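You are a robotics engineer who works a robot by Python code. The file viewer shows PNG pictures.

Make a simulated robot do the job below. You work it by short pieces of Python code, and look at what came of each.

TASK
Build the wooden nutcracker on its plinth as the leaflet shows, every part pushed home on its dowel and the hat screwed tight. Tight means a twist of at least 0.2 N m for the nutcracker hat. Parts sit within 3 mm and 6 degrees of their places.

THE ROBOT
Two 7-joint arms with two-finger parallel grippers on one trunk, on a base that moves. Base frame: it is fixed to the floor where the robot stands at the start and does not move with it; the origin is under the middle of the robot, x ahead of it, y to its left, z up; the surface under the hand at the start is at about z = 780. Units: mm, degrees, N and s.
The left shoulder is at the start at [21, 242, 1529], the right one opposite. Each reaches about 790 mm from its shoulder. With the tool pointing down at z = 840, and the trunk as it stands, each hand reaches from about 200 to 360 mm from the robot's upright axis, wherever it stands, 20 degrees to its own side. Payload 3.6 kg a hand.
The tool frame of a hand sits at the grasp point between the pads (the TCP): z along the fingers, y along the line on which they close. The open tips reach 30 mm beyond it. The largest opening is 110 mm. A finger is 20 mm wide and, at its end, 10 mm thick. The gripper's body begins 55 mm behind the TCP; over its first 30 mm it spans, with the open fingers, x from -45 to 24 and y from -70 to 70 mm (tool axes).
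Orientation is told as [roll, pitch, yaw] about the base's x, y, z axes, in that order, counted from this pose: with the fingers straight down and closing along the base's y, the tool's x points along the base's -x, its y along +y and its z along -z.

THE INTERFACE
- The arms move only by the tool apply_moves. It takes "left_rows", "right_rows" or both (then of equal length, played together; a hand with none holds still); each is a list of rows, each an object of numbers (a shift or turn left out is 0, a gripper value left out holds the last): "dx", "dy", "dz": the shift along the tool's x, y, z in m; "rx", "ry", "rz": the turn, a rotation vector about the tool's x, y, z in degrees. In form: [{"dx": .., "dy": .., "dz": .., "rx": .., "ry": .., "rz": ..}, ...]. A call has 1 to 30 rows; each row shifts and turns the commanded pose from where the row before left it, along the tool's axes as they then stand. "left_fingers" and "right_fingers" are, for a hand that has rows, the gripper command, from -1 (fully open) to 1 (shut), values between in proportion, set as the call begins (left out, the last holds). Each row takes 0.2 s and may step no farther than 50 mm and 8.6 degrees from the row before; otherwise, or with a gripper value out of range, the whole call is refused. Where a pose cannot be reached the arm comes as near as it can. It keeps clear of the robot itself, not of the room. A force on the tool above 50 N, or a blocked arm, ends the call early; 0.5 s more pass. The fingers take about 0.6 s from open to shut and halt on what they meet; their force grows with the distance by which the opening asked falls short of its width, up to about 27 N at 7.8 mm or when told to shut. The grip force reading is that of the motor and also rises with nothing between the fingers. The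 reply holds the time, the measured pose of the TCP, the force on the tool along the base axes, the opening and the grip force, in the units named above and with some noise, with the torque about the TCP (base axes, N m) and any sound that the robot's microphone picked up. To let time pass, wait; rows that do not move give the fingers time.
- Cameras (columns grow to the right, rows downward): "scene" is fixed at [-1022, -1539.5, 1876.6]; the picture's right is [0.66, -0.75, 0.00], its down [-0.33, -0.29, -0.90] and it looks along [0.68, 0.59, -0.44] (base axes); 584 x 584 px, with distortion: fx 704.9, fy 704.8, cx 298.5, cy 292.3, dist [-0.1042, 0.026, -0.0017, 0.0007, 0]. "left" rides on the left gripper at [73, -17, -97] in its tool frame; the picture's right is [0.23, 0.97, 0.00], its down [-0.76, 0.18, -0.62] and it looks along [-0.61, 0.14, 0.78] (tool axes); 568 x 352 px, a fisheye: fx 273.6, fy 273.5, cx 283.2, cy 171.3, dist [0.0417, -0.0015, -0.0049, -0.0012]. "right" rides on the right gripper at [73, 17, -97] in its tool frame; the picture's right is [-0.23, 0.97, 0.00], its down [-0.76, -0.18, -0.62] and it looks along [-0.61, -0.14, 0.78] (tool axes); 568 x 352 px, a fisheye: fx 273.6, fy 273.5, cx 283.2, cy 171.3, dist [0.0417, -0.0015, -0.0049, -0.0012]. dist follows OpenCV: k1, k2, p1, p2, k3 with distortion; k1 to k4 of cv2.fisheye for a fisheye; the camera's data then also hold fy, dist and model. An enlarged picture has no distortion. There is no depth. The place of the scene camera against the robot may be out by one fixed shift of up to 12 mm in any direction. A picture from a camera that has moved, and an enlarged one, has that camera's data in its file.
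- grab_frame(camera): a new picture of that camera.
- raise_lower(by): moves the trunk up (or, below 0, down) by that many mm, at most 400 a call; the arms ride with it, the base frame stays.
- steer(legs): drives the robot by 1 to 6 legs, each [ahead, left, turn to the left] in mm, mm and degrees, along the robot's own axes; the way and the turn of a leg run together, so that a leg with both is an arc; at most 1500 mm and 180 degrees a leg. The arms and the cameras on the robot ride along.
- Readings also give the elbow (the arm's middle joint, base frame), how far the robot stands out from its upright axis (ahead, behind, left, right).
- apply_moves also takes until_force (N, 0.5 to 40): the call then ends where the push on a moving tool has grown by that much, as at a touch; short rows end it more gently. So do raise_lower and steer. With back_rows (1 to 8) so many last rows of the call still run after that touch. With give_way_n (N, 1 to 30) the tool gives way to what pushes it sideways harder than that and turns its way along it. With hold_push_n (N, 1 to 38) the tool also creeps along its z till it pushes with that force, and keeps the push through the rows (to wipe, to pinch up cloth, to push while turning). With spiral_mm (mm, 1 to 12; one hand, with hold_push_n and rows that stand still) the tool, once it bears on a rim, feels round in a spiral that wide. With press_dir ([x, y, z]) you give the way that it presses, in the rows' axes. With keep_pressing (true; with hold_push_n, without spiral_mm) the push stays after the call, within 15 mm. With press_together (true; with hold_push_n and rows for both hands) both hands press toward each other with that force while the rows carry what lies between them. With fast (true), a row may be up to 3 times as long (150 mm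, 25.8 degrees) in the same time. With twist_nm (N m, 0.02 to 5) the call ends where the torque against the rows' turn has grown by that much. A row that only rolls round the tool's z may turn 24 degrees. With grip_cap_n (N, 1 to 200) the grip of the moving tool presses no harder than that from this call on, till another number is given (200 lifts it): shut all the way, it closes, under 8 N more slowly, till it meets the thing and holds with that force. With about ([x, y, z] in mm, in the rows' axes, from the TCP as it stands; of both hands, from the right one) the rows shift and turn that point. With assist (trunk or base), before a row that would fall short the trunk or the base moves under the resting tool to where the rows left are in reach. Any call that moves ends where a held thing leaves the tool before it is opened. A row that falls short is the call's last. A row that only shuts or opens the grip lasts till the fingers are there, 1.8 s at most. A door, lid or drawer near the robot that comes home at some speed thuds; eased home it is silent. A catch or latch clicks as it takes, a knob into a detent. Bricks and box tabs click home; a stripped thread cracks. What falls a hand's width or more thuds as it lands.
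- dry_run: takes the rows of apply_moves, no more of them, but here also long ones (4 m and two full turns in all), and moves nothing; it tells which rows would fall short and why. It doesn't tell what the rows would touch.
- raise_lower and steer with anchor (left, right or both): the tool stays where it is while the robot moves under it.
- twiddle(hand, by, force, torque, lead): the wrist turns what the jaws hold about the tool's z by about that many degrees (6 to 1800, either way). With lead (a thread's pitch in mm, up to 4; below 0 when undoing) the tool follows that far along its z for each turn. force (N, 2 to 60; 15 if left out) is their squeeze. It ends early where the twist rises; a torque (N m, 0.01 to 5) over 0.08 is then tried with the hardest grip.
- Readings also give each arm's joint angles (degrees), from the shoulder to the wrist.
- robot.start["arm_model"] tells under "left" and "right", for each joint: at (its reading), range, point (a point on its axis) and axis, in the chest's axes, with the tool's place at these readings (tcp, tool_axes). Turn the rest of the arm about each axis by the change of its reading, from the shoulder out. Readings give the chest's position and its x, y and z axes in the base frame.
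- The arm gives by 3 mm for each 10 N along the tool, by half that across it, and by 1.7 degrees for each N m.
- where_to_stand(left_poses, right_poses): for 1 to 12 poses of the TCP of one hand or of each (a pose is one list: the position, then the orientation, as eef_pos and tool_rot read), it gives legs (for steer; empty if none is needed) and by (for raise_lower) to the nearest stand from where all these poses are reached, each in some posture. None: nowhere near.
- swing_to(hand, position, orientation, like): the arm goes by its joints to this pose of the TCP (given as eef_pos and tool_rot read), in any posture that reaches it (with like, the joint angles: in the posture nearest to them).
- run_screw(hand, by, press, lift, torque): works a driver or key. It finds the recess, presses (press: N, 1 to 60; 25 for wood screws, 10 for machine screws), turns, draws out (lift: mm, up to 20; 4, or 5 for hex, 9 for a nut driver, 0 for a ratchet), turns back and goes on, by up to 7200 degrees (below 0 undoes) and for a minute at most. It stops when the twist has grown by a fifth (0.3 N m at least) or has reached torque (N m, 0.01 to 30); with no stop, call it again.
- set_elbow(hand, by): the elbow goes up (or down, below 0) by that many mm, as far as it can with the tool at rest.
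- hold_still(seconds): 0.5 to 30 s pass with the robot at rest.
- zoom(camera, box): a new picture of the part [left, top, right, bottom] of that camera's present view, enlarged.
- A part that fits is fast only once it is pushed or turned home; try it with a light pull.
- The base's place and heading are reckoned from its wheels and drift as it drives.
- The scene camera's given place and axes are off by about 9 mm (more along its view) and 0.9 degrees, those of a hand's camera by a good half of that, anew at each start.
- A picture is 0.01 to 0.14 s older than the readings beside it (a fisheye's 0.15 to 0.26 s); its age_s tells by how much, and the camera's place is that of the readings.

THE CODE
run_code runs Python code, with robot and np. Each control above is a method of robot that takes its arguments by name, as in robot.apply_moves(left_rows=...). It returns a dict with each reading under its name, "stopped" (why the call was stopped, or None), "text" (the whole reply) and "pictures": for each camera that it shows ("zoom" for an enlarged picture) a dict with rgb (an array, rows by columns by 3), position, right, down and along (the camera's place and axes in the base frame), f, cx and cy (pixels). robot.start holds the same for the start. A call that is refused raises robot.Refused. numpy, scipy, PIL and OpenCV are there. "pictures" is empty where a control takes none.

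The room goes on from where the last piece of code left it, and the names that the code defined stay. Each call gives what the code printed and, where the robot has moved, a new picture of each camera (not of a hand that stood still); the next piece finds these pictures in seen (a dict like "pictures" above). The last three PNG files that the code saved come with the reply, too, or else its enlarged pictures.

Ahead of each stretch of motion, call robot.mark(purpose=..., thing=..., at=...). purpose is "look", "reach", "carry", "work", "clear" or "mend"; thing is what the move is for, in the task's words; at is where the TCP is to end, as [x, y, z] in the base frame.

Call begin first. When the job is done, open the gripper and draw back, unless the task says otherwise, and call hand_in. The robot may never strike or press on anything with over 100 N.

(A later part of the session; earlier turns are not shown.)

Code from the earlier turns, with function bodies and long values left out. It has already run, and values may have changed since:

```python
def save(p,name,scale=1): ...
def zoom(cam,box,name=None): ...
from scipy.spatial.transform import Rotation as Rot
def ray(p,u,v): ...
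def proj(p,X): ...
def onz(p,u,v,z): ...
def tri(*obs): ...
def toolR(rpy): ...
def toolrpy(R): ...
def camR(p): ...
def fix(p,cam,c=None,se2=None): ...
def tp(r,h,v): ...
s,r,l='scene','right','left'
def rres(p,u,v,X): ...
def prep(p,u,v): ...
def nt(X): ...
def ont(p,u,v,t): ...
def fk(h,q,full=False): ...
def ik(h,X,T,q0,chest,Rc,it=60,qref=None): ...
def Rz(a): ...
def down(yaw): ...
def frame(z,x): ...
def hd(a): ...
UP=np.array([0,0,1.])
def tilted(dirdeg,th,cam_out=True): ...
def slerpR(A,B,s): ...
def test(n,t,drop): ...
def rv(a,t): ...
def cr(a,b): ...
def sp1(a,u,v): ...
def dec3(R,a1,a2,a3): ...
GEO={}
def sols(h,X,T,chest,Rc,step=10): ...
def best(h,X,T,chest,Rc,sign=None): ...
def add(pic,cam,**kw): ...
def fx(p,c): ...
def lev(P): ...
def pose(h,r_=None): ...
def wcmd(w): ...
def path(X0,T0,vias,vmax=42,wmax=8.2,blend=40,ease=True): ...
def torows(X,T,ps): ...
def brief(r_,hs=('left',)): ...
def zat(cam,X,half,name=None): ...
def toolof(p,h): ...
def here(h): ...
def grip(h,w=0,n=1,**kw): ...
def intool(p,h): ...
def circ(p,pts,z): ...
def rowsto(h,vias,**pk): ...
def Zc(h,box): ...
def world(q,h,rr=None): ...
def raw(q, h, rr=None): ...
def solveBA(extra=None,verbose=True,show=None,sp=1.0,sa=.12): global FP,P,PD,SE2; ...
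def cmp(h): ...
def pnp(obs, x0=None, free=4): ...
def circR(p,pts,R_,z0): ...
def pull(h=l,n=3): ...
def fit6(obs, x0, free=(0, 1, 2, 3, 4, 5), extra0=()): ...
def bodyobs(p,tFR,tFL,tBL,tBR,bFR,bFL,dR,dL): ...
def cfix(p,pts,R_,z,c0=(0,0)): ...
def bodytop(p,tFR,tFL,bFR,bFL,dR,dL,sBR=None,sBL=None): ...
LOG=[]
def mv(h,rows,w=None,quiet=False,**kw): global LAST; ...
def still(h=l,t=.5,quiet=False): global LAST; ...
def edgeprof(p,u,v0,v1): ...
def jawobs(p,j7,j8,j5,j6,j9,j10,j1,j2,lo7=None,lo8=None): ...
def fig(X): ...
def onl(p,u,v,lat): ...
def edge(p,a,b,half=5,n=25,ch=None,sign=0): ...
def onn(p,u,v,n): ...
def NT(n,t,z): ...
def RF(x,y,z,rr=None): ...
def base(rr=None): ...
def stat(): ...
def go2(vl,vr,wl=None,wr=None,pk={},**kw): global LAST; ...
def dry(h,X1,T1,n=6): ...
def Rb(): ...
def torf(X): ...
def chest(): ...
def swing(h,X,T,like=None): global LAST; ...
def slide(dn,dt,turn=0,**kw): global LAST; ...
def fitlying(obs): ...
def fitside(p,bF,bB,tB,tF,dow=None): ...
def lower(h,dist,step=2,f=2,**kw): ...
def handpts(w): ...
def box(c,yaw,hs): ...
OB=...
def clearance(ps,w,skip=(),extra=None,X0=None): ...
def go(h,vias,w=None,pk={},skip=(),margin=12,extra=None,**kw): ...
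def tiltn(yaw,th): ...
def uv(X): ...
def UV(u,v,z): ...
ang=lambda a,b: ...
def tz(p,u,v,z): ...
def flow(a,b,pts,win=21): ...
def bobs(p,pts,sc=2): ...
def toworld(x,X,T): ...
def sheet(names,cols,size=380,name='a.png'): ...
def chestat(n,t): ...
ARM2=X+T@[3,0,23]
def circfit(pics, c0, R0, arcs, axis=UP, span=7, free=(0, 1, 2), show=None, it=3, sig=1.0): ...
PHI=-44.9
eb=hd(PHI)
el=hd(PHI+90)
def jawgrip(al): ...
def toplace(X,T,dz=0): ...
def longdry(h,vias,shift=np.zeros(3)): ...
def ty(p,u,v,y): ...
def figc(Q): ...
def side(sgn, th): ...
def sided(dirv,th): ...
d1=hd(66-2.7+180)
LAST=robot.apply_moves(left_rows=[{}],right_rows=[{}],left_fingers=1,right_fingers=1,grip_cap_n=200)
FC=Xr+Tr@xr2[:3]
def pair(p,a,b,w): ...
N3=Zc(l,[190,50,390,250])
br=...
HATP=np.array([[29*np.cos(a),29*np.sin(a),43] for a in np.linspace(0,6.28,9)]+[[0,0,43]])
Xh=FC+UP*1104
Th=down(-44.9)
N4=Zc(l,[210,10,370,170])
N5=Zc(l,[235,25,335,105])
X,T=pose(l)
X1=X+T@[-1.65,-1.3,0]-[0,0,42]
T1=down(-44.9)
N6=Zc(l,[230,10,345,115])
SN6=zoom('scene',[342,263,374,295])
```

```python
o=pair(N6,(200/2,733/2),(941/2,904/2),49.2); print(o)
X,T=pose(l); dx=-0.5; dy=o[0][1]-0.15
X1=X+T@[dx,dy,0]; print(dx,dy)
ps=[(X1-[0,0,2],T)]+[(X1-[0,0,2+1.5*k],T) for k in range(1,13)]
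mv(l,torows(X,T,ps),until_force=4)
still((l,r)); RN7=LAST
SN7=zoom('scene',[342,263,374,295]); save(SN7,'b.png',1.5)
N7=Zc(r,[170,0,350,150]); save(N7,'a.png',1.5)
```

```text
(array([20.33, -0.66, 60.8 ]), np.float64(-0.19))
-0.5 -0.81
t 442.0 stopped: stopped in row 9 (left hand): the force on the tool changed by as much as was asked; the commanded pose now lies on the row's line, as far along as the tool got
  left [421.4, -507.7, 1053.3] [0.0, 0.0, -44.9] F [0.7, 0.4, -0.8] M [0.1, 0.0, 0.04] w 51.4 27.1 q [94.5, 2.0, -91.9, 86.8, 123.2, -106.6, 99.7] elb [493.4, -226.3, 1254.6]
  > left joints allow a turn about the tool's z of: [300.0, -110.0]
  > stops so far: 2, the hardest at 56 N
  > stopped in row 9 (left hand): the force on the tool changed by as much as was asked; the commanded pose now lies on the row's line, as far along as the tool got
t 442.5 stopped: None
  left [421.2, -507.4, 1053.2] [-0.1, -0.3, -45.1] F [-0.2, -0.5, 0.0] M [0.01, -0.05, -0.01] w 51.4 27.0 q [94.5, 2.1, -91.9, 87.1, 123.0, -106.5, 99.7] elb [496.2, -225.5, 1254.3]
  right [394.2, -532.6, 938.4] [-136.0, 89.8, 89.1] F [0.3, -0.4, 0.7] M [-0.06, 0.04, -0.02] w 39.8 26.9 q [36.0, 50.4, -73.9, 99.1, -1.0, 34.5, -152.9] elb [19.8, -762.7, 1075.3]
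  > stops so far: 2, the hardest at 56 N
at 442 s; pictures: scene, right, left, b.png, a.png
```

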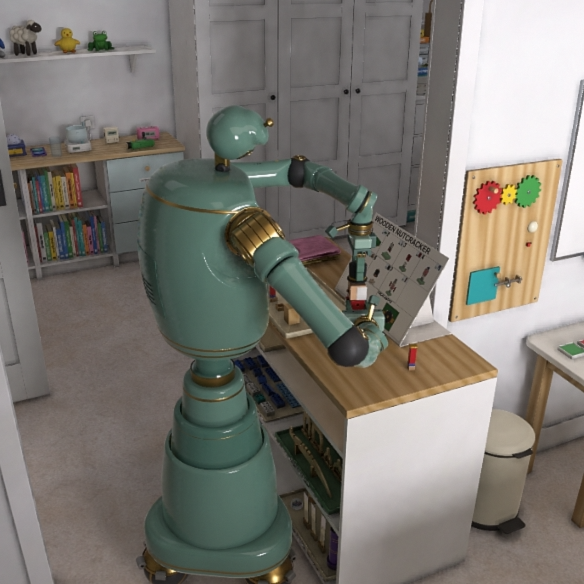

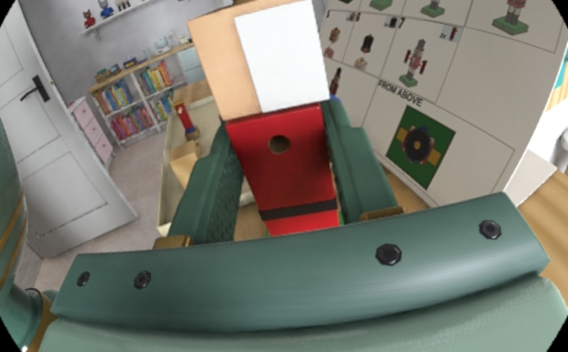

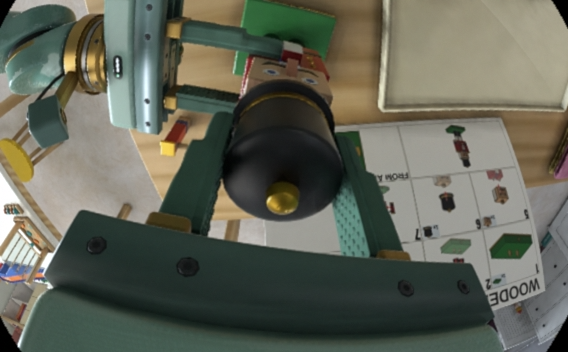

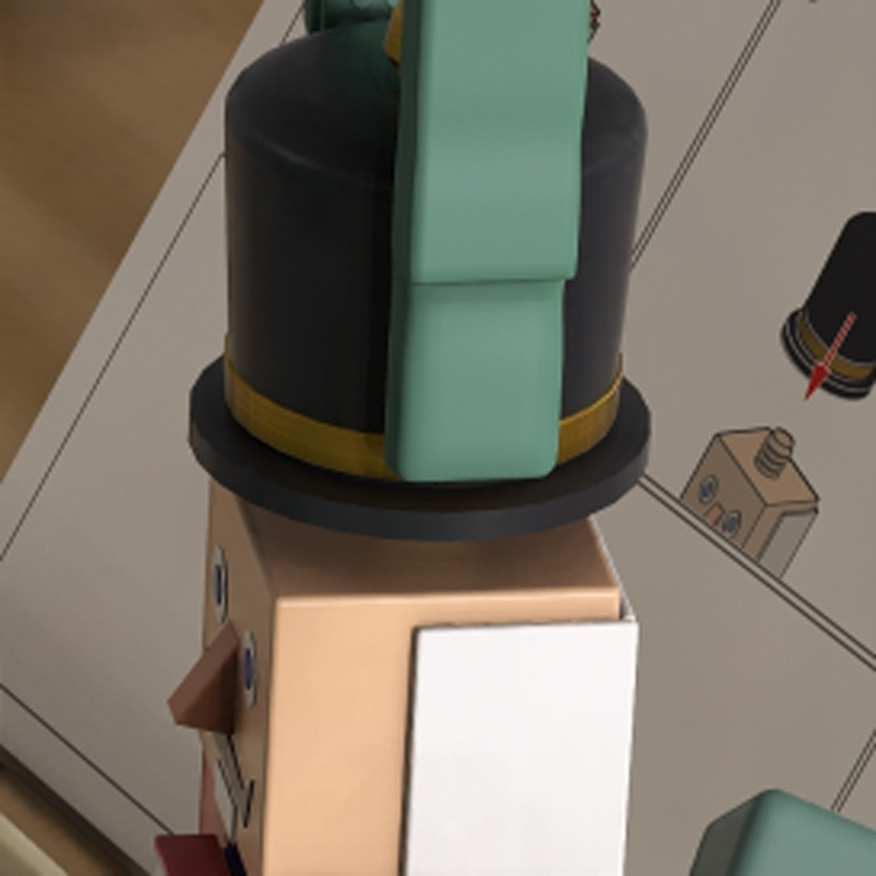

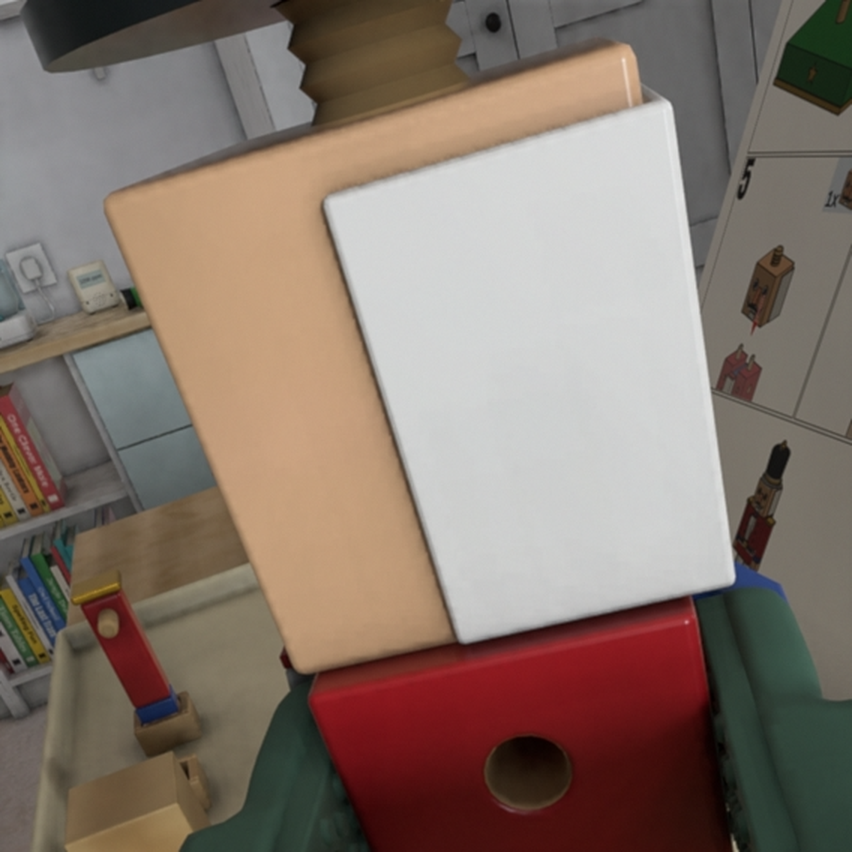

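```python
X,T=pose(l)
robot.mark(purpose='work',thing='hat',at=[float(v) for v in X-[0,0,10]])
rows=[dict(rz=12)]+[dict(rz=22)]*10+[dict(rz=10)]
print(robot.dry_run(left_rows=rows)['text'])
mv(l,rows,hold_push_n=4,twist_nm=0.15)
print([x for x in LAST['text'].split('\n') if 'heard' in x]); still((l,r))
N8=Zc(r,[170,0,350,150]); save(N8,'a.png',1.5)
```

```text
every row is in reach
t 445.3 stopped: None
  left [420.9, -507.2, 1051.1] [0.2, 0.3, 73.1] F [-0.8, 0.2, 0.8] M [-0.04, 0.07, 0.08] w 51.4 26.6 q [68.3, -4.0, -61.2, 86.9, 124.2, -154.7, -118.5] elb [454.3, -238.3, 1128.4]
  > left joints allow a turn about the tool's z of: [60.0, -350.0]
  > stops so far: 2, the hardest at 56 N
[]
t 445.8 stopped: None
  left [420.7, -507.6, 1051.2] [0.2, 0.1, 72.7] F [-1.2, 0.9, 2.0] M [-0.02, 0.13, 0.05] w 51.4 27.0 q [68.5, -4.2, -61.5, 86.6, 124.5, -154.8, -118.8] elb [452.6, -240.5, 1131.1]
  right [395.1, -532.9, 939.1] [-123.9, 89.5, 101.0] F [1.3, -1.3, -0.1] M [0.06, 0.08, -0.09] w 39.8 26.9 q [35.9, 50.4, -73.7, 99.1, -0.8, 34.5, -152.9] elb [19.9, -762.1, 1070.3]
  > stops so far: 2, the hardest at 56 N
at 446 s; pictures: scene, right, left, a.png
```

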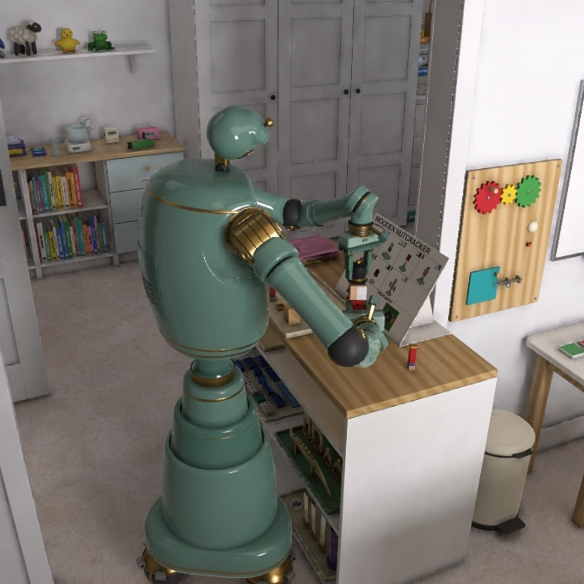

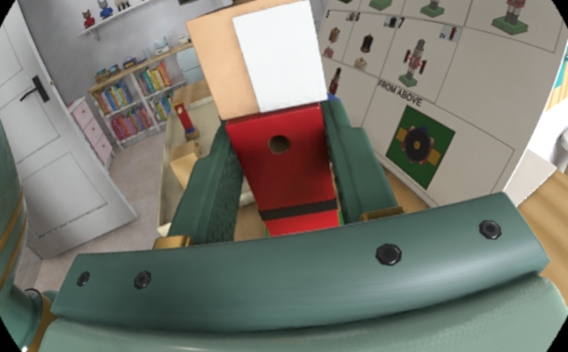

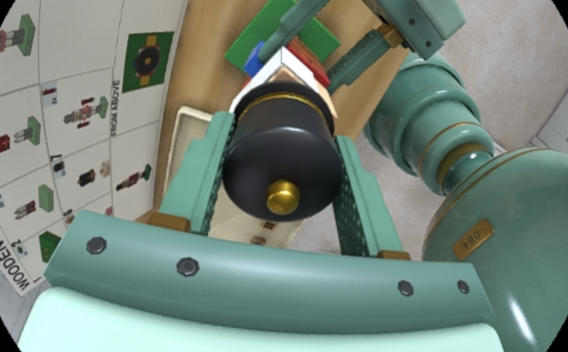

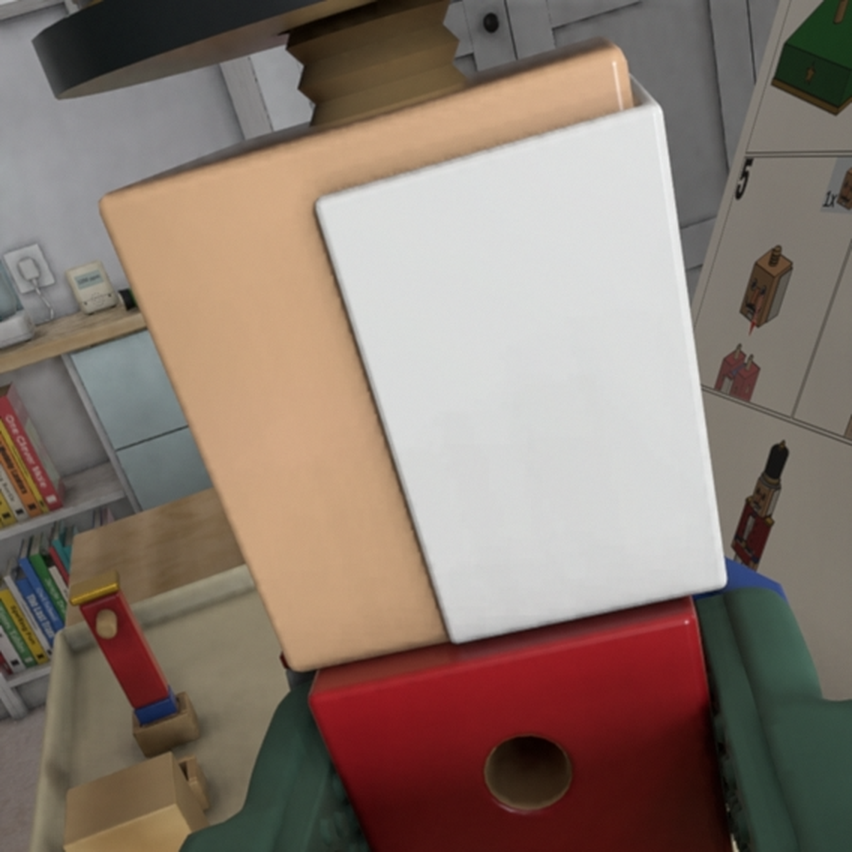

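```python
LAST=robot.twiddle(hand='left',by=1200,force=15,torque=0.3,lead=3.05); LOG.append(LAST['text']); print(LAST['text'])
N9=Zc(r,[170,0,350,150]); save(N9,'a.png',1.5)
SN9=zoom('scene',[338,263,378,308]); save(SN9,'b.png',1.5)
```

```text
time: 505.4
left_eef_pos: [421.5, -506.9, 1045.6]
left_tool_rot: [0.5, 0.7, 171.0]
left_ft_force: [-0.9, 0.9, -0.2]
left_mean force: [0.05, -0.04, 0.04]
left_ft_torque: [0.01, -0.02, 0.01]
left_grip_width: 65.5
left_finger_force: 0.1
left_joint angles: [95.8, 2.3, -94.8, 87.7, 121.7, -102.1, -46.0]
left_elbow: [494.4, -225.7, 1258.3]
right_eef_pos: [395.1, -532.7, 939.1]
right_tool_rot: [-138.6, 89.8, 86.6]
right_ft_force: [-0.4, -1.1, 0.0]
right_mean force: [0.2, -0.28, 0.02]
right_ft_torque: [-0.07, 0.04, -0.03]
right_grip_width: 39.8
right_finger_force: 27.6
right_joint angles: [36.0, 50.4, -73.9, 99.1, -1.0, 34.6, -152.9]
right_elbow: [19.9, -762.1, 1070.3]
trunk travel left (down, up): [-373.0, 391.0]
robot x, y, heading: [68.9, -268.8, -25.8]
stands out: [512.0, 288.0, 300.0, 537.0]
chest position: [98.3, -283.2, 1259.5]
chest axes: [[0.8965, -0.4337, -0.0909], [0.4355, 0.9002, 0.0002], [0.0817, -0.0397, 0.9959]]
stops so far: 2, the hardest at 56 N
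fingers rolled: 846.0
strokes: 7
stopped: the twist at the wrist rose to the torque asked for
at 505 s; pictures: scene, right, left, a.png, b.png
```

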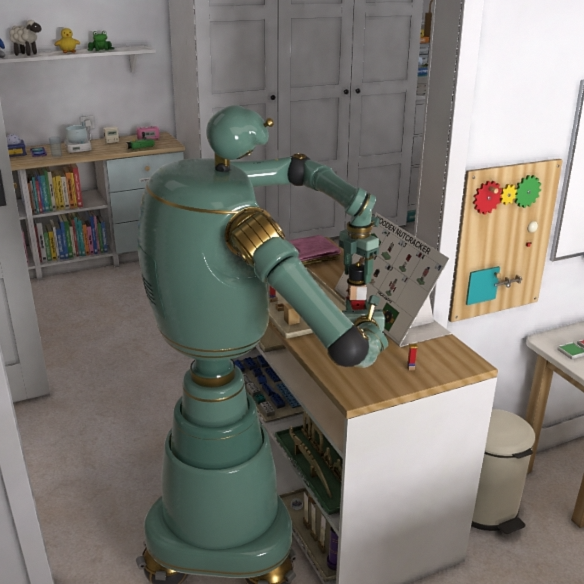

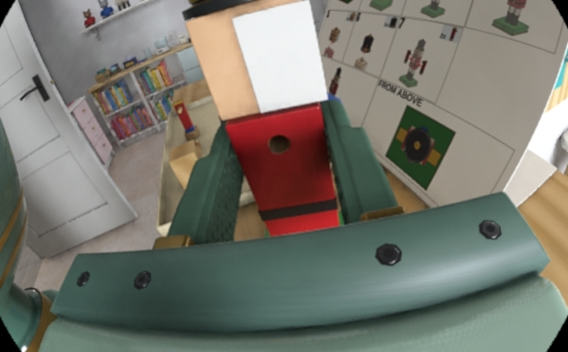

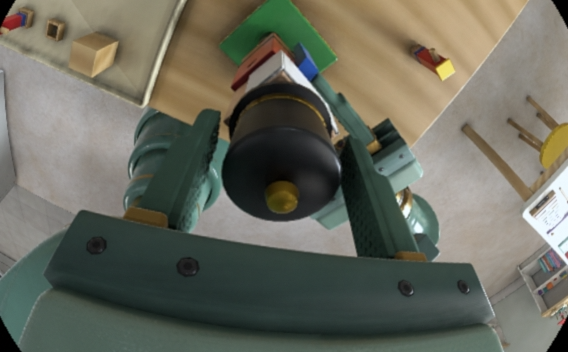

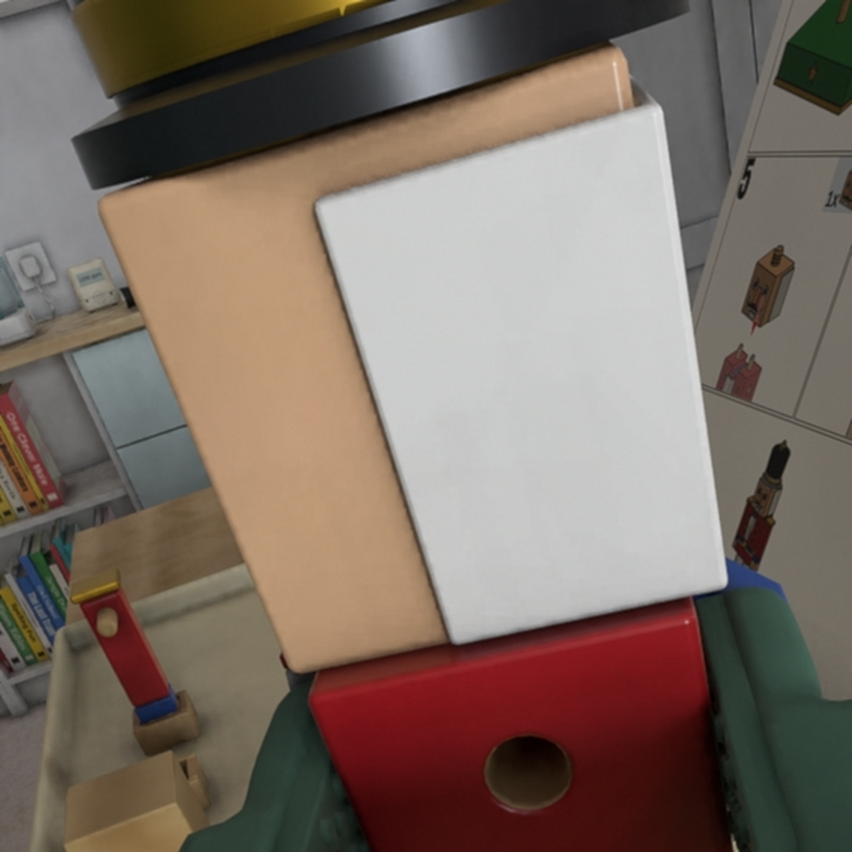

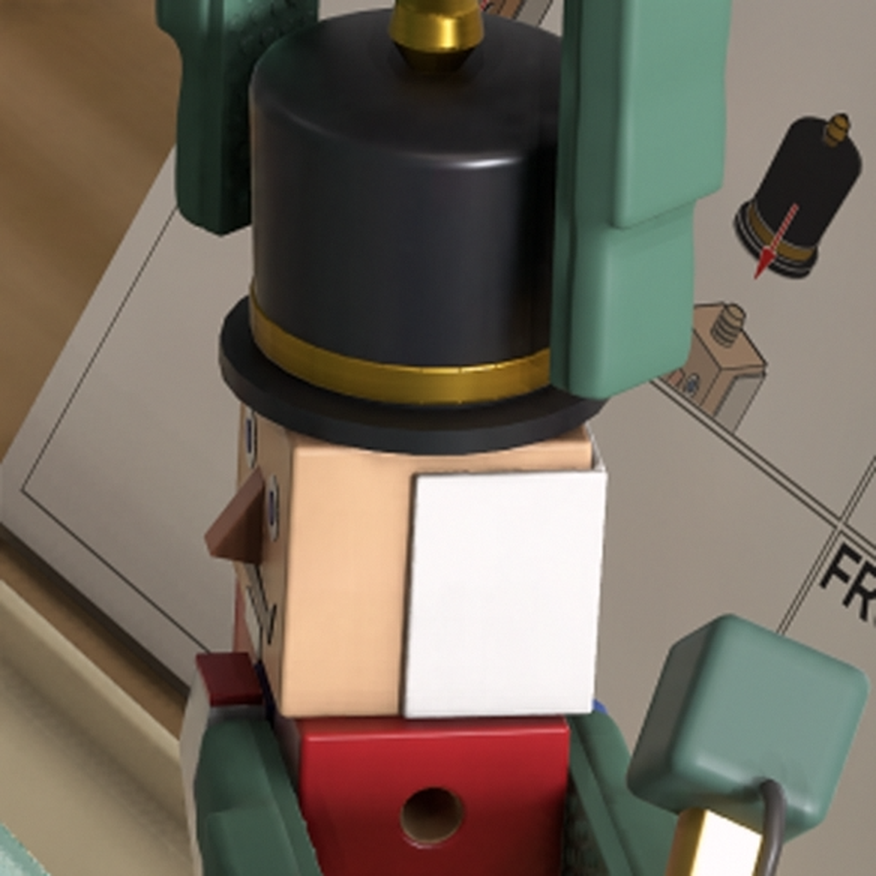

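```python
print(OB.keys())
print(pose(l),pose(r))
```

```text
dict_keys(['top', 'front', 'tray', 'arm1', 'block', 'figure', 'plinth', 'leaflet', 'arm2', 'rhand', 'rcam', 'rfing'])
(array([ 421.5, -506.9, 1045.6]), array([[ 0.99, -0.16,  0.01],
       [-0.16, -0.99, -0.01],
       [ 0.01,  0.01, -1.  ]])) (array([ 395.1, -532.7,  939.1]), array([[-0.  ,  0.71,  0.7 ],
       [-0.  , -0.7 ,  0.71],
       [ 1.  , -0.  ,  0.  ]]))
at 505 s; pictures: none, as the robot has not moved
```

```python
for k,v in OB.items(): print(k,v[0].round(),v[2])
print(FC,eb,el,d1,ARM2)
p=robot.grab_frame(camera='scene')['pictures']['scene']; save(p,'s.png',1.6)
p=robot.grab_frame(camera='left')['pictures']['left']; save(p,'l.png',1.6)
p=robot.grab_frame(camera='right')['pictures']['right']; save(p,'r.png',1.6)
```

```text
top [ 617. -291.  765.] [245. 550.  15.]
front [ 617. -291.  535.] [245. 550. 225.]
tray [ 547. -183.  787.] [132. 212.   8.]
arm1 [ 497. -121.  821.] [13. 20. 41.]
block [ 427. -260.  810.] [20. 21. 29.]
figure [ 421. -505.  909.] [ 33.  31. 106.]
plinth [ 421. -504.  791.] [52. 57. 13.]
leaflet [ 682. -446.  912.] [  3. 207. 152.]
arm2 [ 438. -696.  819.] [12. 27. 41.]
rhand [ 306. -621.  934.] [50. 72. 70.]
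rcam [ 330. -610. 1008.] [30. 35. 30.]
rfing [ 386. -541.  939.] [11. 38. 43.]
[ 421.42 -504.75    0.  ] [ 0.71 -0.71  0.  ] [0.71 0.71 0.  ] [-0.45 -0.89  0.  ] [ 438.06 -696.44  858.51]
at 505 s; pictures: s.png, l.png, r.png
```

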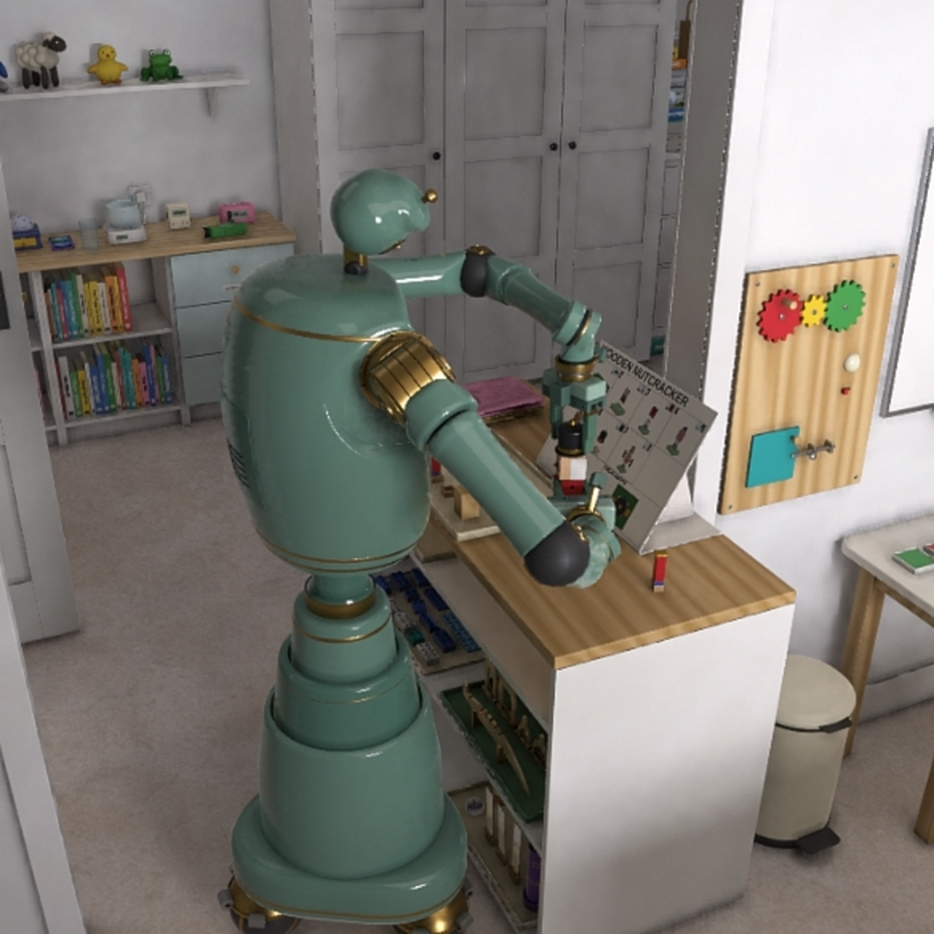

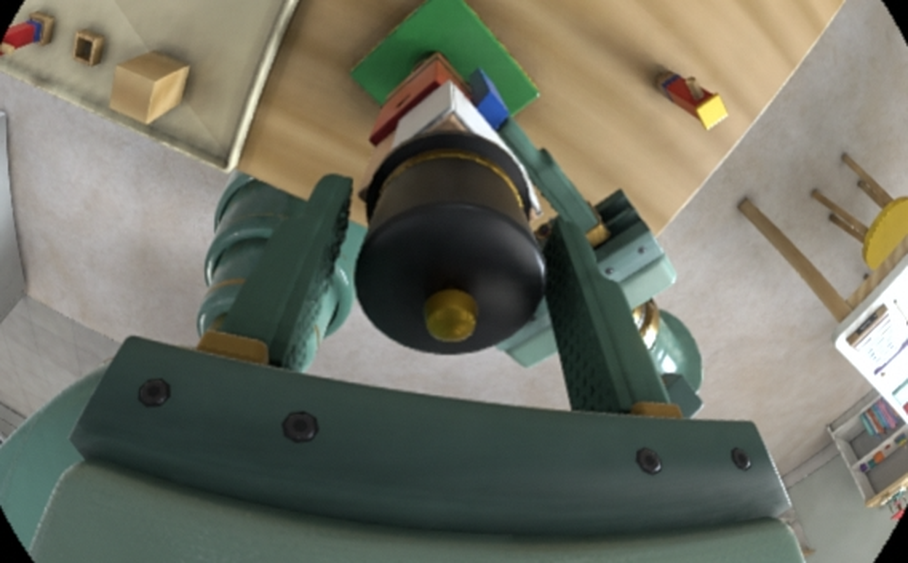

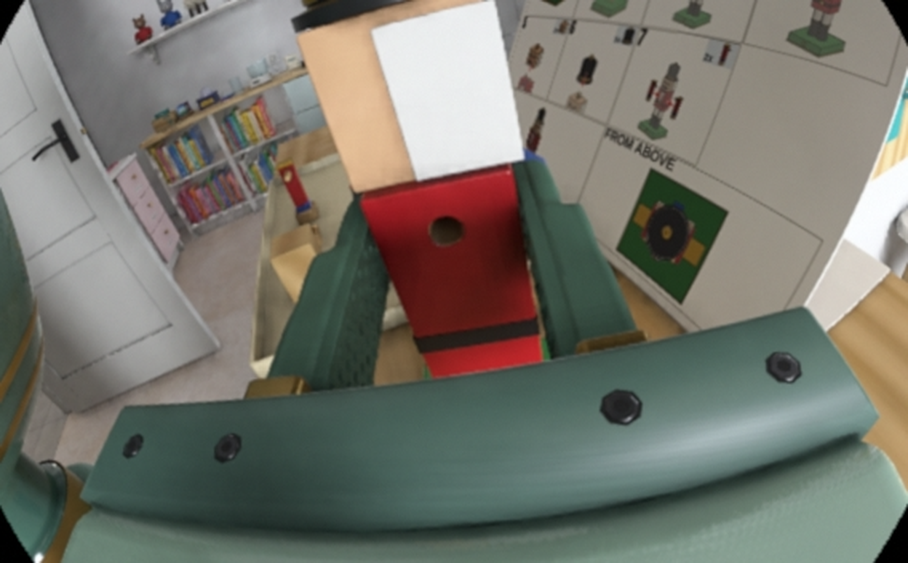

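```python
zoom('right',[370,0,470,100],'a.png'); zoom('right',[370,90,470,200],'b.png'); zoom('left',[0,0,90,60],'c.png')
```

```text
at 505 s; pictures: a.png, b.png, c.png
```

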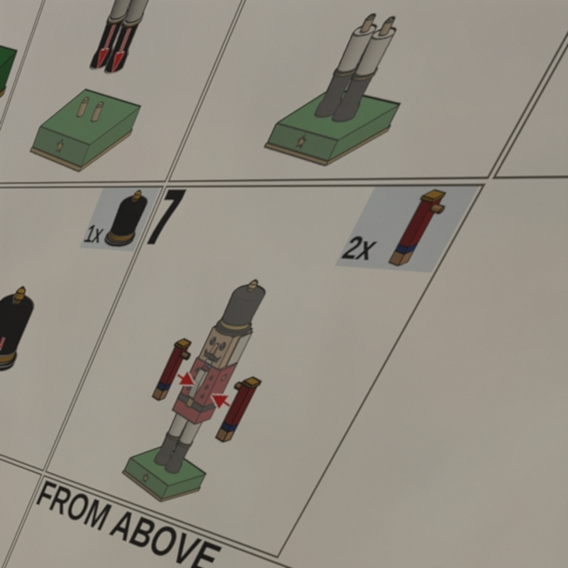

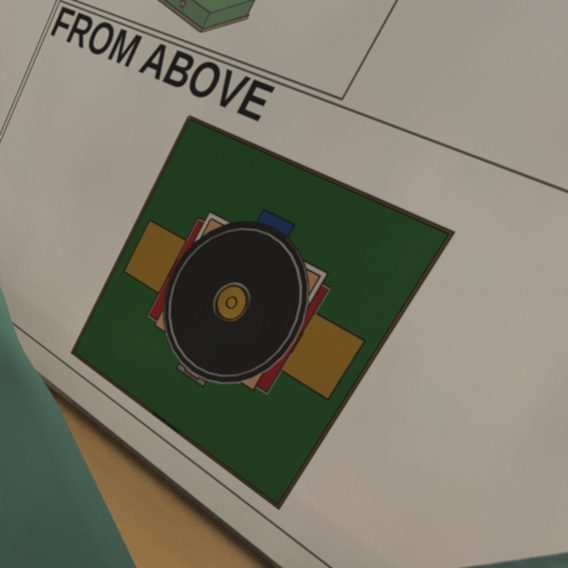

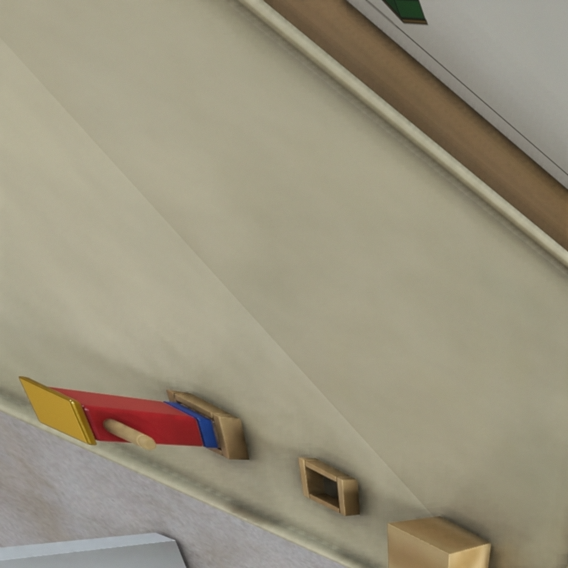

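```python
OB['figure']=box([FC[0],FC[1],935],PHI,[33,31,131])
q=world(Zc(l,[0,0,90,60]),l)
for uv,z in [((57,410),861),((148,442),850),((215,430),795)]: print(nt(tz(q,*uv,z)))
A1=NT(503,92,861)
T1=sided(d1,75)
G1=A1-UP*15-T1[:,2]*24
P1=G1-T1[:,2]*45
X,T=pose(l)
Tm=slerpR(T,T1,.55)
vias=[(X+UP*75,T,25),(NT(530,-20,1100),Tm,120),(P1,T1)]
ps=path(X,T,vias); print(len(ps)); print(clearance(ps,65,(),None,(X,T)))
print(robot.dry_run(left_rows=torows(X,T,ps))['text'])
stat()
```

```text
[499.6   96.47 861.  ]
[498.84  70.54 850.  ]
[500.27  88.31 795.  ]
19
{'top': np.float64(54.62689940970451), 'front': np.float64(74.62689940970455), 'tray': np.float64(39.6268994097045), 'arm1': np.float64(17.456472371322256), 'block': np.float64(141.419532713594), 'figure': np.float64(-7.867761529465277), 'plinth': np.float64(216.1307265129186), 'leaflet': np.float64(198.69255450033816), 'arm2': np.float64(201.1137162137197), 'rhand': np.float64(64.03690635082155), 'rcam': np.float64(64.34128196943193), 'rfing': np.float64(70.90486058899722)}
left hand would fall short: row 16, 17, 18, 19 (row 16: joint 6, 7 at its end (1 is at the shoulder); short by 28.0 mm and 5.0 degrees; another posture of the arm reaches the last pose; with assist the robot looks for a place from which the rows are in reach)
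base [ 172.27 -217.54   -1.8 ] chest [ 204.99 -218.73 1259.5 ] bow 5.2 travel [-373.0, 391.0] out [512.0, 288.0, 300.0, 537.0]
left tcp [ 591.23 -291.64 1045.6 ] elbow [ 543.46   -5.1  1258.3 ] [95.8, 2.3, -94.8, 87.7, 121.7, -102.1, -46.0]
right tcp [ 577.61 -325.94  939.1 ] elbow [ 328.15 -688.12 1070.3 ] [36.0, 50.4, -73.9, 99.1, -1.0, 34.6, -152.9]
at 505 s; pictures: scene, 801_zoom.png
```

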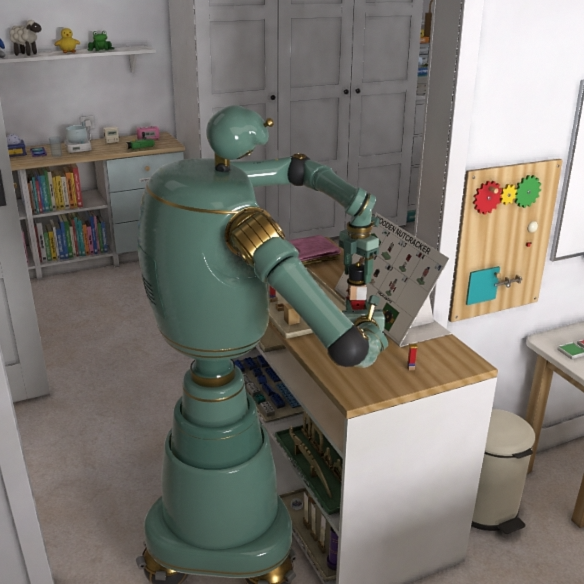

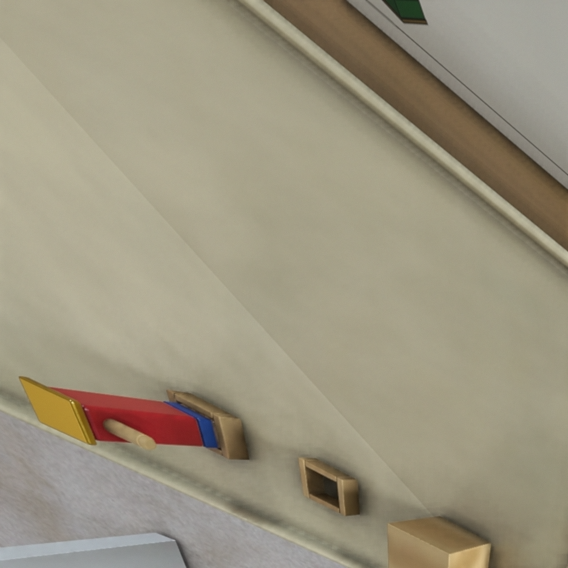

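```python
print(GEO[l]['rg'])
A1=NT(500.5,94,861)
np.set_printoptions(linewidth=200)
def show(h,X,T,m=3):
    so=sols(h,X,T,*chest(),step=15)
    for sg in (-1,1):
        for mg,q,e in so:
            if np.sign(q[5])==sg and mg>m: print('  ',sg,round(mg),q.round().astype(int),nt(e).round())
for th in (75,60):
    T1=sided(d1,th); G1=A1-UP*15-T1[:,2]*24; P1=G1-T1[:,2]*45
    print('th',th,'pick'); show(l,G1,T1)
    Ti=side(1,th); Gi=FC+el*38+UP*939-Ti[:,2]*24
    print('insert'); show(l,Gi,Ti)
```

```text
[[ -66.  170.]
 [ -23.  147.]
 [-147.  147.]
 [   2.  144.]
 [-164.  164.]
 [-164.  164.]
 [-172.  172.]]
th 75 pick
   -1 7 [   6   25   23   68  157 -155  137] [268. 162. 980.]
   -1 10 [   4   32   11   68  154 -136  121] [259. 193. 997.]
   -1 8 [   3   40   -1   68  156 -122  109] [ 257.  223. 1019.]
   -1 10 [  55   64 -110   68 -154  -90   59] [ 356.  287. 1146.]
   -1 12 [  69   60 -135   68 -139  -91   51] [ 388.  277. 1163.]
   -1 5 [  72   15  142   68  -25 -155   60] [ 499.  114. 1122.]
   1 10 [   4   32   11   68 -129  136 -162] [259. 193. 997.]
   1 16 [   3   40   -1   68 -108  122 -156] [ 257.  223. 1019.]
   1 18 [   4   48  -15   68  -90  111 -154] [ 264.  250. 1045.]
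   1 17 [   9   56  -31   68  -74  102 -155] [ 278.  270. 1072.]
   1 13 [  20   62  -53   68  -57   96 -159] [ 300.  284. 1099.]
   1 6 [  36   65  -80   68  -42   91 -166] [ 326.  290. 1125.]
   1 5 [ 72  15 142  68  23 155 108] [ 499.  114. 1122.]
insert
   -1 9 [  31  -14    7   70  118 -146  148] [388. -54. 997.]
   -1 17 [  31   -6   -5   70  120 -130  140] [392. -16. 991.]
   -1 25 [  33    2  -18   70  124 -116  134] [400.  22. 993.]
   -1 33 [  36   10  -31   70  130 -104  127] [ 413.   56. 1004.]
   -1 27 [ 41  17 -44  70 137 -92 120] [ 430.   86. 1023.]
   -1 17 [ 48  22 -59  70 147 -82 112] [ 449.  108. 1049.]
   -1 6 [ 56  25 -75  70 158 -73 102] [ 469.  122. 1079.]
   -1 12 [  83   21 -123   70 -152  -64   69] [ 524.  103. 1177.]
   -1 9 [  89   16 -138   70 -133  -68   60] [ 536.   78. 1205.]
   1 10 [  31   -6   -5   70 -154  130 -134] [392. -16. 991.]
   1 25 [  33    2  -18   70 -133  116 -124] [400.  22. 993.]
   1 33 [  36   10  -31   70 -115  104 -118] [ 413.   56. 1004.]
   1 40 [  41   17  -44   70  -97   92 -115] [ 430.   86. 1023.]
   1 45 [  48   22  -59   70  -80   82 -115] [ 449.  108. 1049.]
   1 48 [  56   25  -75   70  -62   73 -119] [ 469.  122. 1079.]
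   1 47 [  65   26  -91   70  -44   67 -125] [ 490.  125. 1112.]
   1 38 [  74   25 -108   70  -25   64 -134] [ 508.  119. 1145.]
   1 24 [  83   21 -123   70   -7   64 -145] [ 524.  103. 1177.]
   1 9 [  89   16 -138   70   10   68 -157] [ 536.   78. 1205.]
th 60 pick
   -1 16 [   2   23   25   84  140 -148  138] [248. 155. 975.]
   -1 27 [  -1   32   15   84  137 -128  124] [236. 195. 996.]
   -1 26 [  -3   42    5   84  138 -113  114] [ 233.  231. 1025.]
   -1 21 [ -3  51  -7  84 143 -99 104] [ 240.  263. 1058.]
   -1 14 [  1  61 -22  84 150 -87  94] [ 256.  288. 1094.]
   -1 4 [ 14  69 -45  84 160 -77  83] [ 281.  304. 1130.]
   -1 8 [  82   10  139   84  -46 -127   34] [ 526.   86. 1168.]
   -1 17 [  75    3  128   84  -22 -147   49] [ 518.   54. 1134.]
   1 3 [   2   23   25   84 -161  148 -163] [248. 155. 975.]
   1 24 [  -1   32   15   84 -135  128 -148] [236. 195. 996.]
   1 32 [  -3   42    5   84 -115  113 -140] [ 233.  231. 1025.]
   1 36 [  -3   51   -7   84  -98   99 -136] [ 240.  263. 1058.]
   1 36 [   1   61  -22   84  -81   87 -136] [ 256.  288. 1094.]
   1 32 [  14   69  -45   84  -64   77 -140] [ 281.  304. 1130.]
   1 25 [  40   73  -82   84  -46   70 -147] [ 313.  310. 1164.]
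   1 14 [  71   71 -123   84  -27   66 -158] [ 349.  306. 1193.]
   1 8 [ 82  10 139  84  43 127 124] [ 526.   86. 1168.]
   1 17 [ 75   3 128  84  40 147 111] [ 518.   54. 1134.]
insert
   -1 7 [  31  -16    4   80  110 -153  157] [ 384.  -69. 1000.]
   -1 16 [  31   -7   -8   80  110 -136  151] [391. -26. 992.]
   -1 25 [  33    2  -19   80  113 -121  145] [402.  17. 995.]
   -1 32 [  37   10  -32   80  117 -106  140] [ 418.   57. 1008.]
   -1 38 [ 43  17 -45  80 122 -93 134] [ 437.   90. 1031.]
   -1 35 [ 51  23 -59  80 129 -80 127] [ 458.  115. 1061.]
   -1 26 [ 60  27 -75  80 138 -69 119] [ 479.  130. 1097.]
   -1 14 [ 71  28 -92  80 150 -59 109] [ 499.  134. 1137.]
   -1 9 [  97   16 -138   80 -150  -50   67] [ 540.   80. 1248.]
   1 15 [  33    2  -19   80 -149  121 -117] [402.  17. 995.]
   1 33 [  37   10  -32   80 -131  106 -108] [ 418.   57. 1008.]
   1 40 [  43   17  -45   80 -114   93 -101] [ 437.   90. 1031.]
   1 46 [ 51  23 -59  80 -97  80 -98] [ 458.  115. 1061.]
   1 50 [ 60  27 -75  80 -80  69 -99] [ 479.  130. 1097.]
   1 51 [  71   28  -92   80  -61   59 -103] [ 499.  134. 1137.]
   1 39 [  81   26 -108   80  -41   52 -112] [ 516.  127. 1177.]
   1 23 [  90   22 -124   80  -18   49 -125] [ 530.  108. 1215.]
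   1 9 [  97   16 -138   80    3   50 -140] [ 540.   80. 1248.]
at 505 s; pictures: none, as the robot has not moved
```

```python
X,T=pose(l)
for th in (58,62,66,70):
    T1=sided(d1,th); G1=A1-UP*20-T1[:,2]*26; P1=G1-T1[:,2]*45
    Ti=side(1,th); Gi=FC+el*38+UP*934-Ti[:,2]*26
    for f_,mid in ((.55,NT(530,-20,1100)),(.7,NT(520,40,1020))):
        Tm=slerpR(T,T1,f_)
        vias=[(X+UP*75,T,25),(mid,Tm,120),(P1,T1,1),(G1,T1,1),(G1+UP*40,T1,20),(Gi+el*60,Ti,30),(Gi,Ti)]
        print(th,f_,end=' '); longdry(l,vias)
```

```text
58 0.55 14 left hand would fall short: row 8, 9, 10, 11, 12, 13, 14 (row 8: joint 6, 7 at its end (1 is at the shoulder); short by 52.0 mm and 10.0 degrees; another posture of the arm reaches the last pose; with assist the robot looks for a place from which the rows are in reach)
58 0.7 14 left hand would fall short: row 8, 9, 10, 11, 12, 13, 14 (row 8: joint 6, 7 at its end (1 is at the shoulder); short by 53.0 mm and 11.0 degrees; another posture of the arm reaches the last pose; with assist the robot looks for a place from which the rows are in reach)
62 0.55 14 left hand would fall short: row 8, 9, 10, 11, 12, 13, 14 (row 8: joint 6, 7 at its end (1 is at the shoulder); short by 55.0 mm and 11.0 degrees; another posture of the arm reaches the last pose; with assist the robot looks for a place from which the rows are in reach)
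62 0.7 14 left hand would fall short: row 8, 9, 10, 11, 12, 13, 14 (row 8: joint 6, 7 at its end (1 is at the shoulder); short by 55.0 mm and 11.0 degrees; another posture of the arm reaches the last pose; with assist the robot looks for a place from which the rows are in reach)
66 0.55 14 left hand would fall short: row 8, 9, 10, 11, 12, 13, 14 (row 8: joint 6, 7 at its end (1 is at the shoulder); short by 57.0 mm and 11.0 degrees; another posture of the arm reaches the last pose; with assist the robot looks for a place from which the rows are in reach)
66 0.7 14 left hand would fall short: row 8, 9, 10, 11, 12, 13, 14 (row 8: joint 6, 7 at its end (1 is at the shoulder); short by 58.0 mm and 11.0 degrees; another posture of the arm reaches the last pose; with assist the robot looks for a place from which the rows are in reach)
70 0.55 14 left hand would fall short: row 8, 9, 10, 11, 12, 13, 14 (row 8: joint 6, 7 at its end (1 is at the shoulder); short by 59.0 mm and 11.0 degrees; another posture of the arm reaches the last pose; with assist the robot looks for a place from which the rows are in reach)
70 0.7 14 left hand would fall short: row 8, 9, 10, 11, 12, 13, 14 (row 8: joint 6, 7 at its end (1 is at the shoulder); short by 59.0 mm and 12.0 degrees; another posture of the arm reaches the last pose; with assist the robot looks for a place from which the rows are in reach)
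at 505 s; pictures: scene
```

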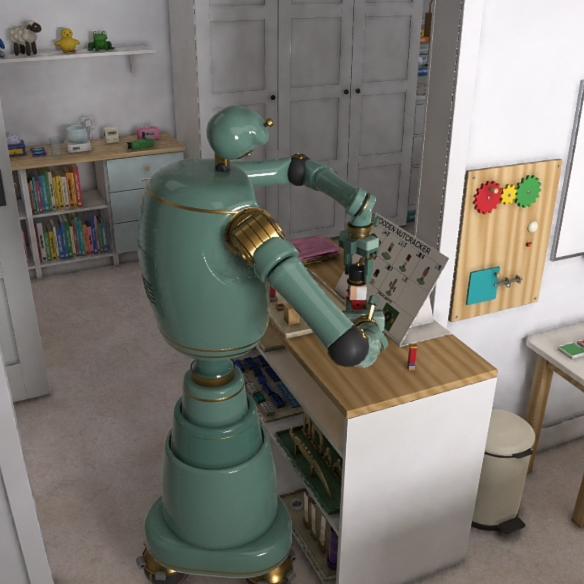

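```python
import types
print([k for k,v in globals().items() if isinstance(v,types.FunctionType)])
am=robot.start['arm_model'][l]; print(am.keys() if isinstance(am,dict) else am)
print(am)
```

```text
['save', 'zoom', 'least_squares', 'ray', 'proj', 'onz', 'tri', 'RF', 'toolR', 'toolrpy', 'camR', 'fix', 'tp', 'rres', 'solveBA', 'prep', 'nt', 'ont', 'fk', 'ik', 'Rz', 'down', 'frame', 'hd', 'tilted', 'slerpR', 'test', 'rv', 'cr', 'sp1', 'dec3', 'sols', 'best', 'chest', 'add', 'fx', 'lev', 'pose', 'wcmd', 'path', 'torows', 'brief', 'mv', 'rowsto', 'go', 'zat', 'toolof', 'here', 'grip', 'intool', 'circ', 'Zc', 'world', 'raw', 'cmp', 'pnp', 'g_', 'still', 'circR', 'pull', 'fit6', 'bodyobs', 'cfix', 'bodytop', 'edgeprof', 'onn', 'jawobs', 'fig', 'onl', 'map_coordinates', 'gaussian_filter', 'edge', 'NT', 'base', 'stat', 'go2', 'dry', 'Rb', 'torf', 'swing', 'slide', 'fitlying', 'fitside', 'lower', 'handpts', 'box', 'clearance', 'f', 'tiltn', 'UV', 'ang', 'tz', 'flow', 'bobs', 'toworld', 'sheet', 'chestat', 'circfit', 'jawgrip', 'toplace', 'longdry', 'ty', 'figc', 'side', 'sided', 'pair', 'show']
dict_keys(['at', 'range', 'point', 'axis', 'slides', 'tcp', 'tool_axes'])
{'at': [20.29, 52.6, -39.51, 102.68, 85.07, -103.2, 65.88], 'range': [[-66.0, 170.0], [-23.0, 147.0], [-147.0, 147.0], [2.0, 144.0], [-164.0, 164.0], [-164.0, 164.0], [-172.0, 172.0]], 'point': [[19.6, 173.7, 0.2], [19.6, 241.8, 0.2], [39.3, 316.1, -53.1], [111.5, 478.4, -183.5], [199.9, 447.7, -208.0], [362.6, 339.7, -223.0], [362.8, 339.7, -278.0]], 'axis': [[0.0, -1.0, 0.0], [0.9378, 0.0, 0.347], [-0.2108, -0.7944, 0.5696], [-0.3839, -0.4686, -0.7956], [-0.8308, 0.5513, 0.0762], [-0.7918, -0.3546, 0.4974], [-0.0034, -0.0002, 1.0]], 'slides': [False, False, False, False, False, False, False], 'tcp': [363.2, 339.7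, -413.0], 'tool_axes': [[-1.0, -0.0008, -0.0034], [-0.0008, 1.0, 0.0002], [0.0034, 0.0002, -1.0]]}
at 505 s; pictures: none, as the robot has not moved
```

```python
def fkw(h,q):
    am=robot.start['arm_model'][h]; R_=np.eye(3); t_=np.zeros(3); pts=[]
    for i in range(7):
        p=np.array(am['point'][i]); a=np.array(am['axis'][i]); a=a/np.linalg.norm(a); pts.append(R_@p+t_)
        Ri=Rot.from_rotvec(a*np.radians(q[i]-am['at'][i])).as_matrix()
        t_=R_@(p-Ri@p)+t_; R_=R_@Ri
    c,Rc=chest(); X=Rc@(R_@np.array(am['tcp'])+t_)+c; T=Rc@R_@np.array(am['tool_axes']).T
    return X,T,[Rc@p+c for p in pts]
q0=np.array(LAST['left_joint angles']); a=fkw(l,q0); print(a[0],toolrpy(a[1]),pose(l)[0],nt(a[2][3]))
X,T=pose(l)
def near(h,X,T,q):
    return min(sols(h,X,T,*chest(),step=5),key=lambda s_:np.abs(s_[1]-q).sum())[1]
qa=near(l,X+UP*75,T,q0); print(qa.round())
th=75
T1=sided(d1,th); G1=A1-UP*18-T1[:,2]*24; P1=G1-T1[:,2]*50+UP*25
for sg in (1,-1):
    so=[x for x in sols(l,P1,T1,*chest(),step=10) if np.sign(x[1][5])==sg and x[0]>8]
    for mg,qb,e in so:
        ps=[fkw(l,qa+(qb-qa)*s_)[:2] for s_ in np.linspace(0,1,25)]
        cl=clearance(ps,65); print(sg,round(mg),qb.round(),{k:round(float(v)) for k,v in cl.items() if v<60})
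```

```text
[ 421.2  -506.22 1045.34] [  0.74   0.7  171.03] [ 421.5 -506.9 1045.6] [ 544.4    -4.04 1258.82]
[ 107.    2.  -94.   87.  134. -105.  -46.]
1 11 [   4.   46.    2.   65. -111.  132. -161.] {'arm1': 15, 'figure': 15, 'leaflet': 40}
1 13 [   4.   51.   -7.   65.  -98.  124. -159.] {'arm1': 15, 'figure': 11, 'leaflet': 30}
1 14 [   6.   56.  -17.   65.  -86.  117. -158.] {'arm1': 14, 'figure': 6, 'leaflet': 16}
1 13 [  10.   61.  -29.   65.  -75.  112. -159.] {'arm1': 13, 'figure': 3, 'leaflet': -3}
1 10 [  16.   65.  -43.   65.  -65.  107. -162.] {'arm1': 12, 'figure': -1, 'leaflet': -3}
-1 10 [  55.   69. -105.   65. -154. -100.   67.] {'arm1': 26, 'figure': 19, 'leaflet': 45}
-1 19 [  67.   67. -125.   65. -145. -100.   62.] {'arm1': 25, 'figure': 20, 'leaflet': 52}
at 505 s; pictures: none, as the robot has not moved
```

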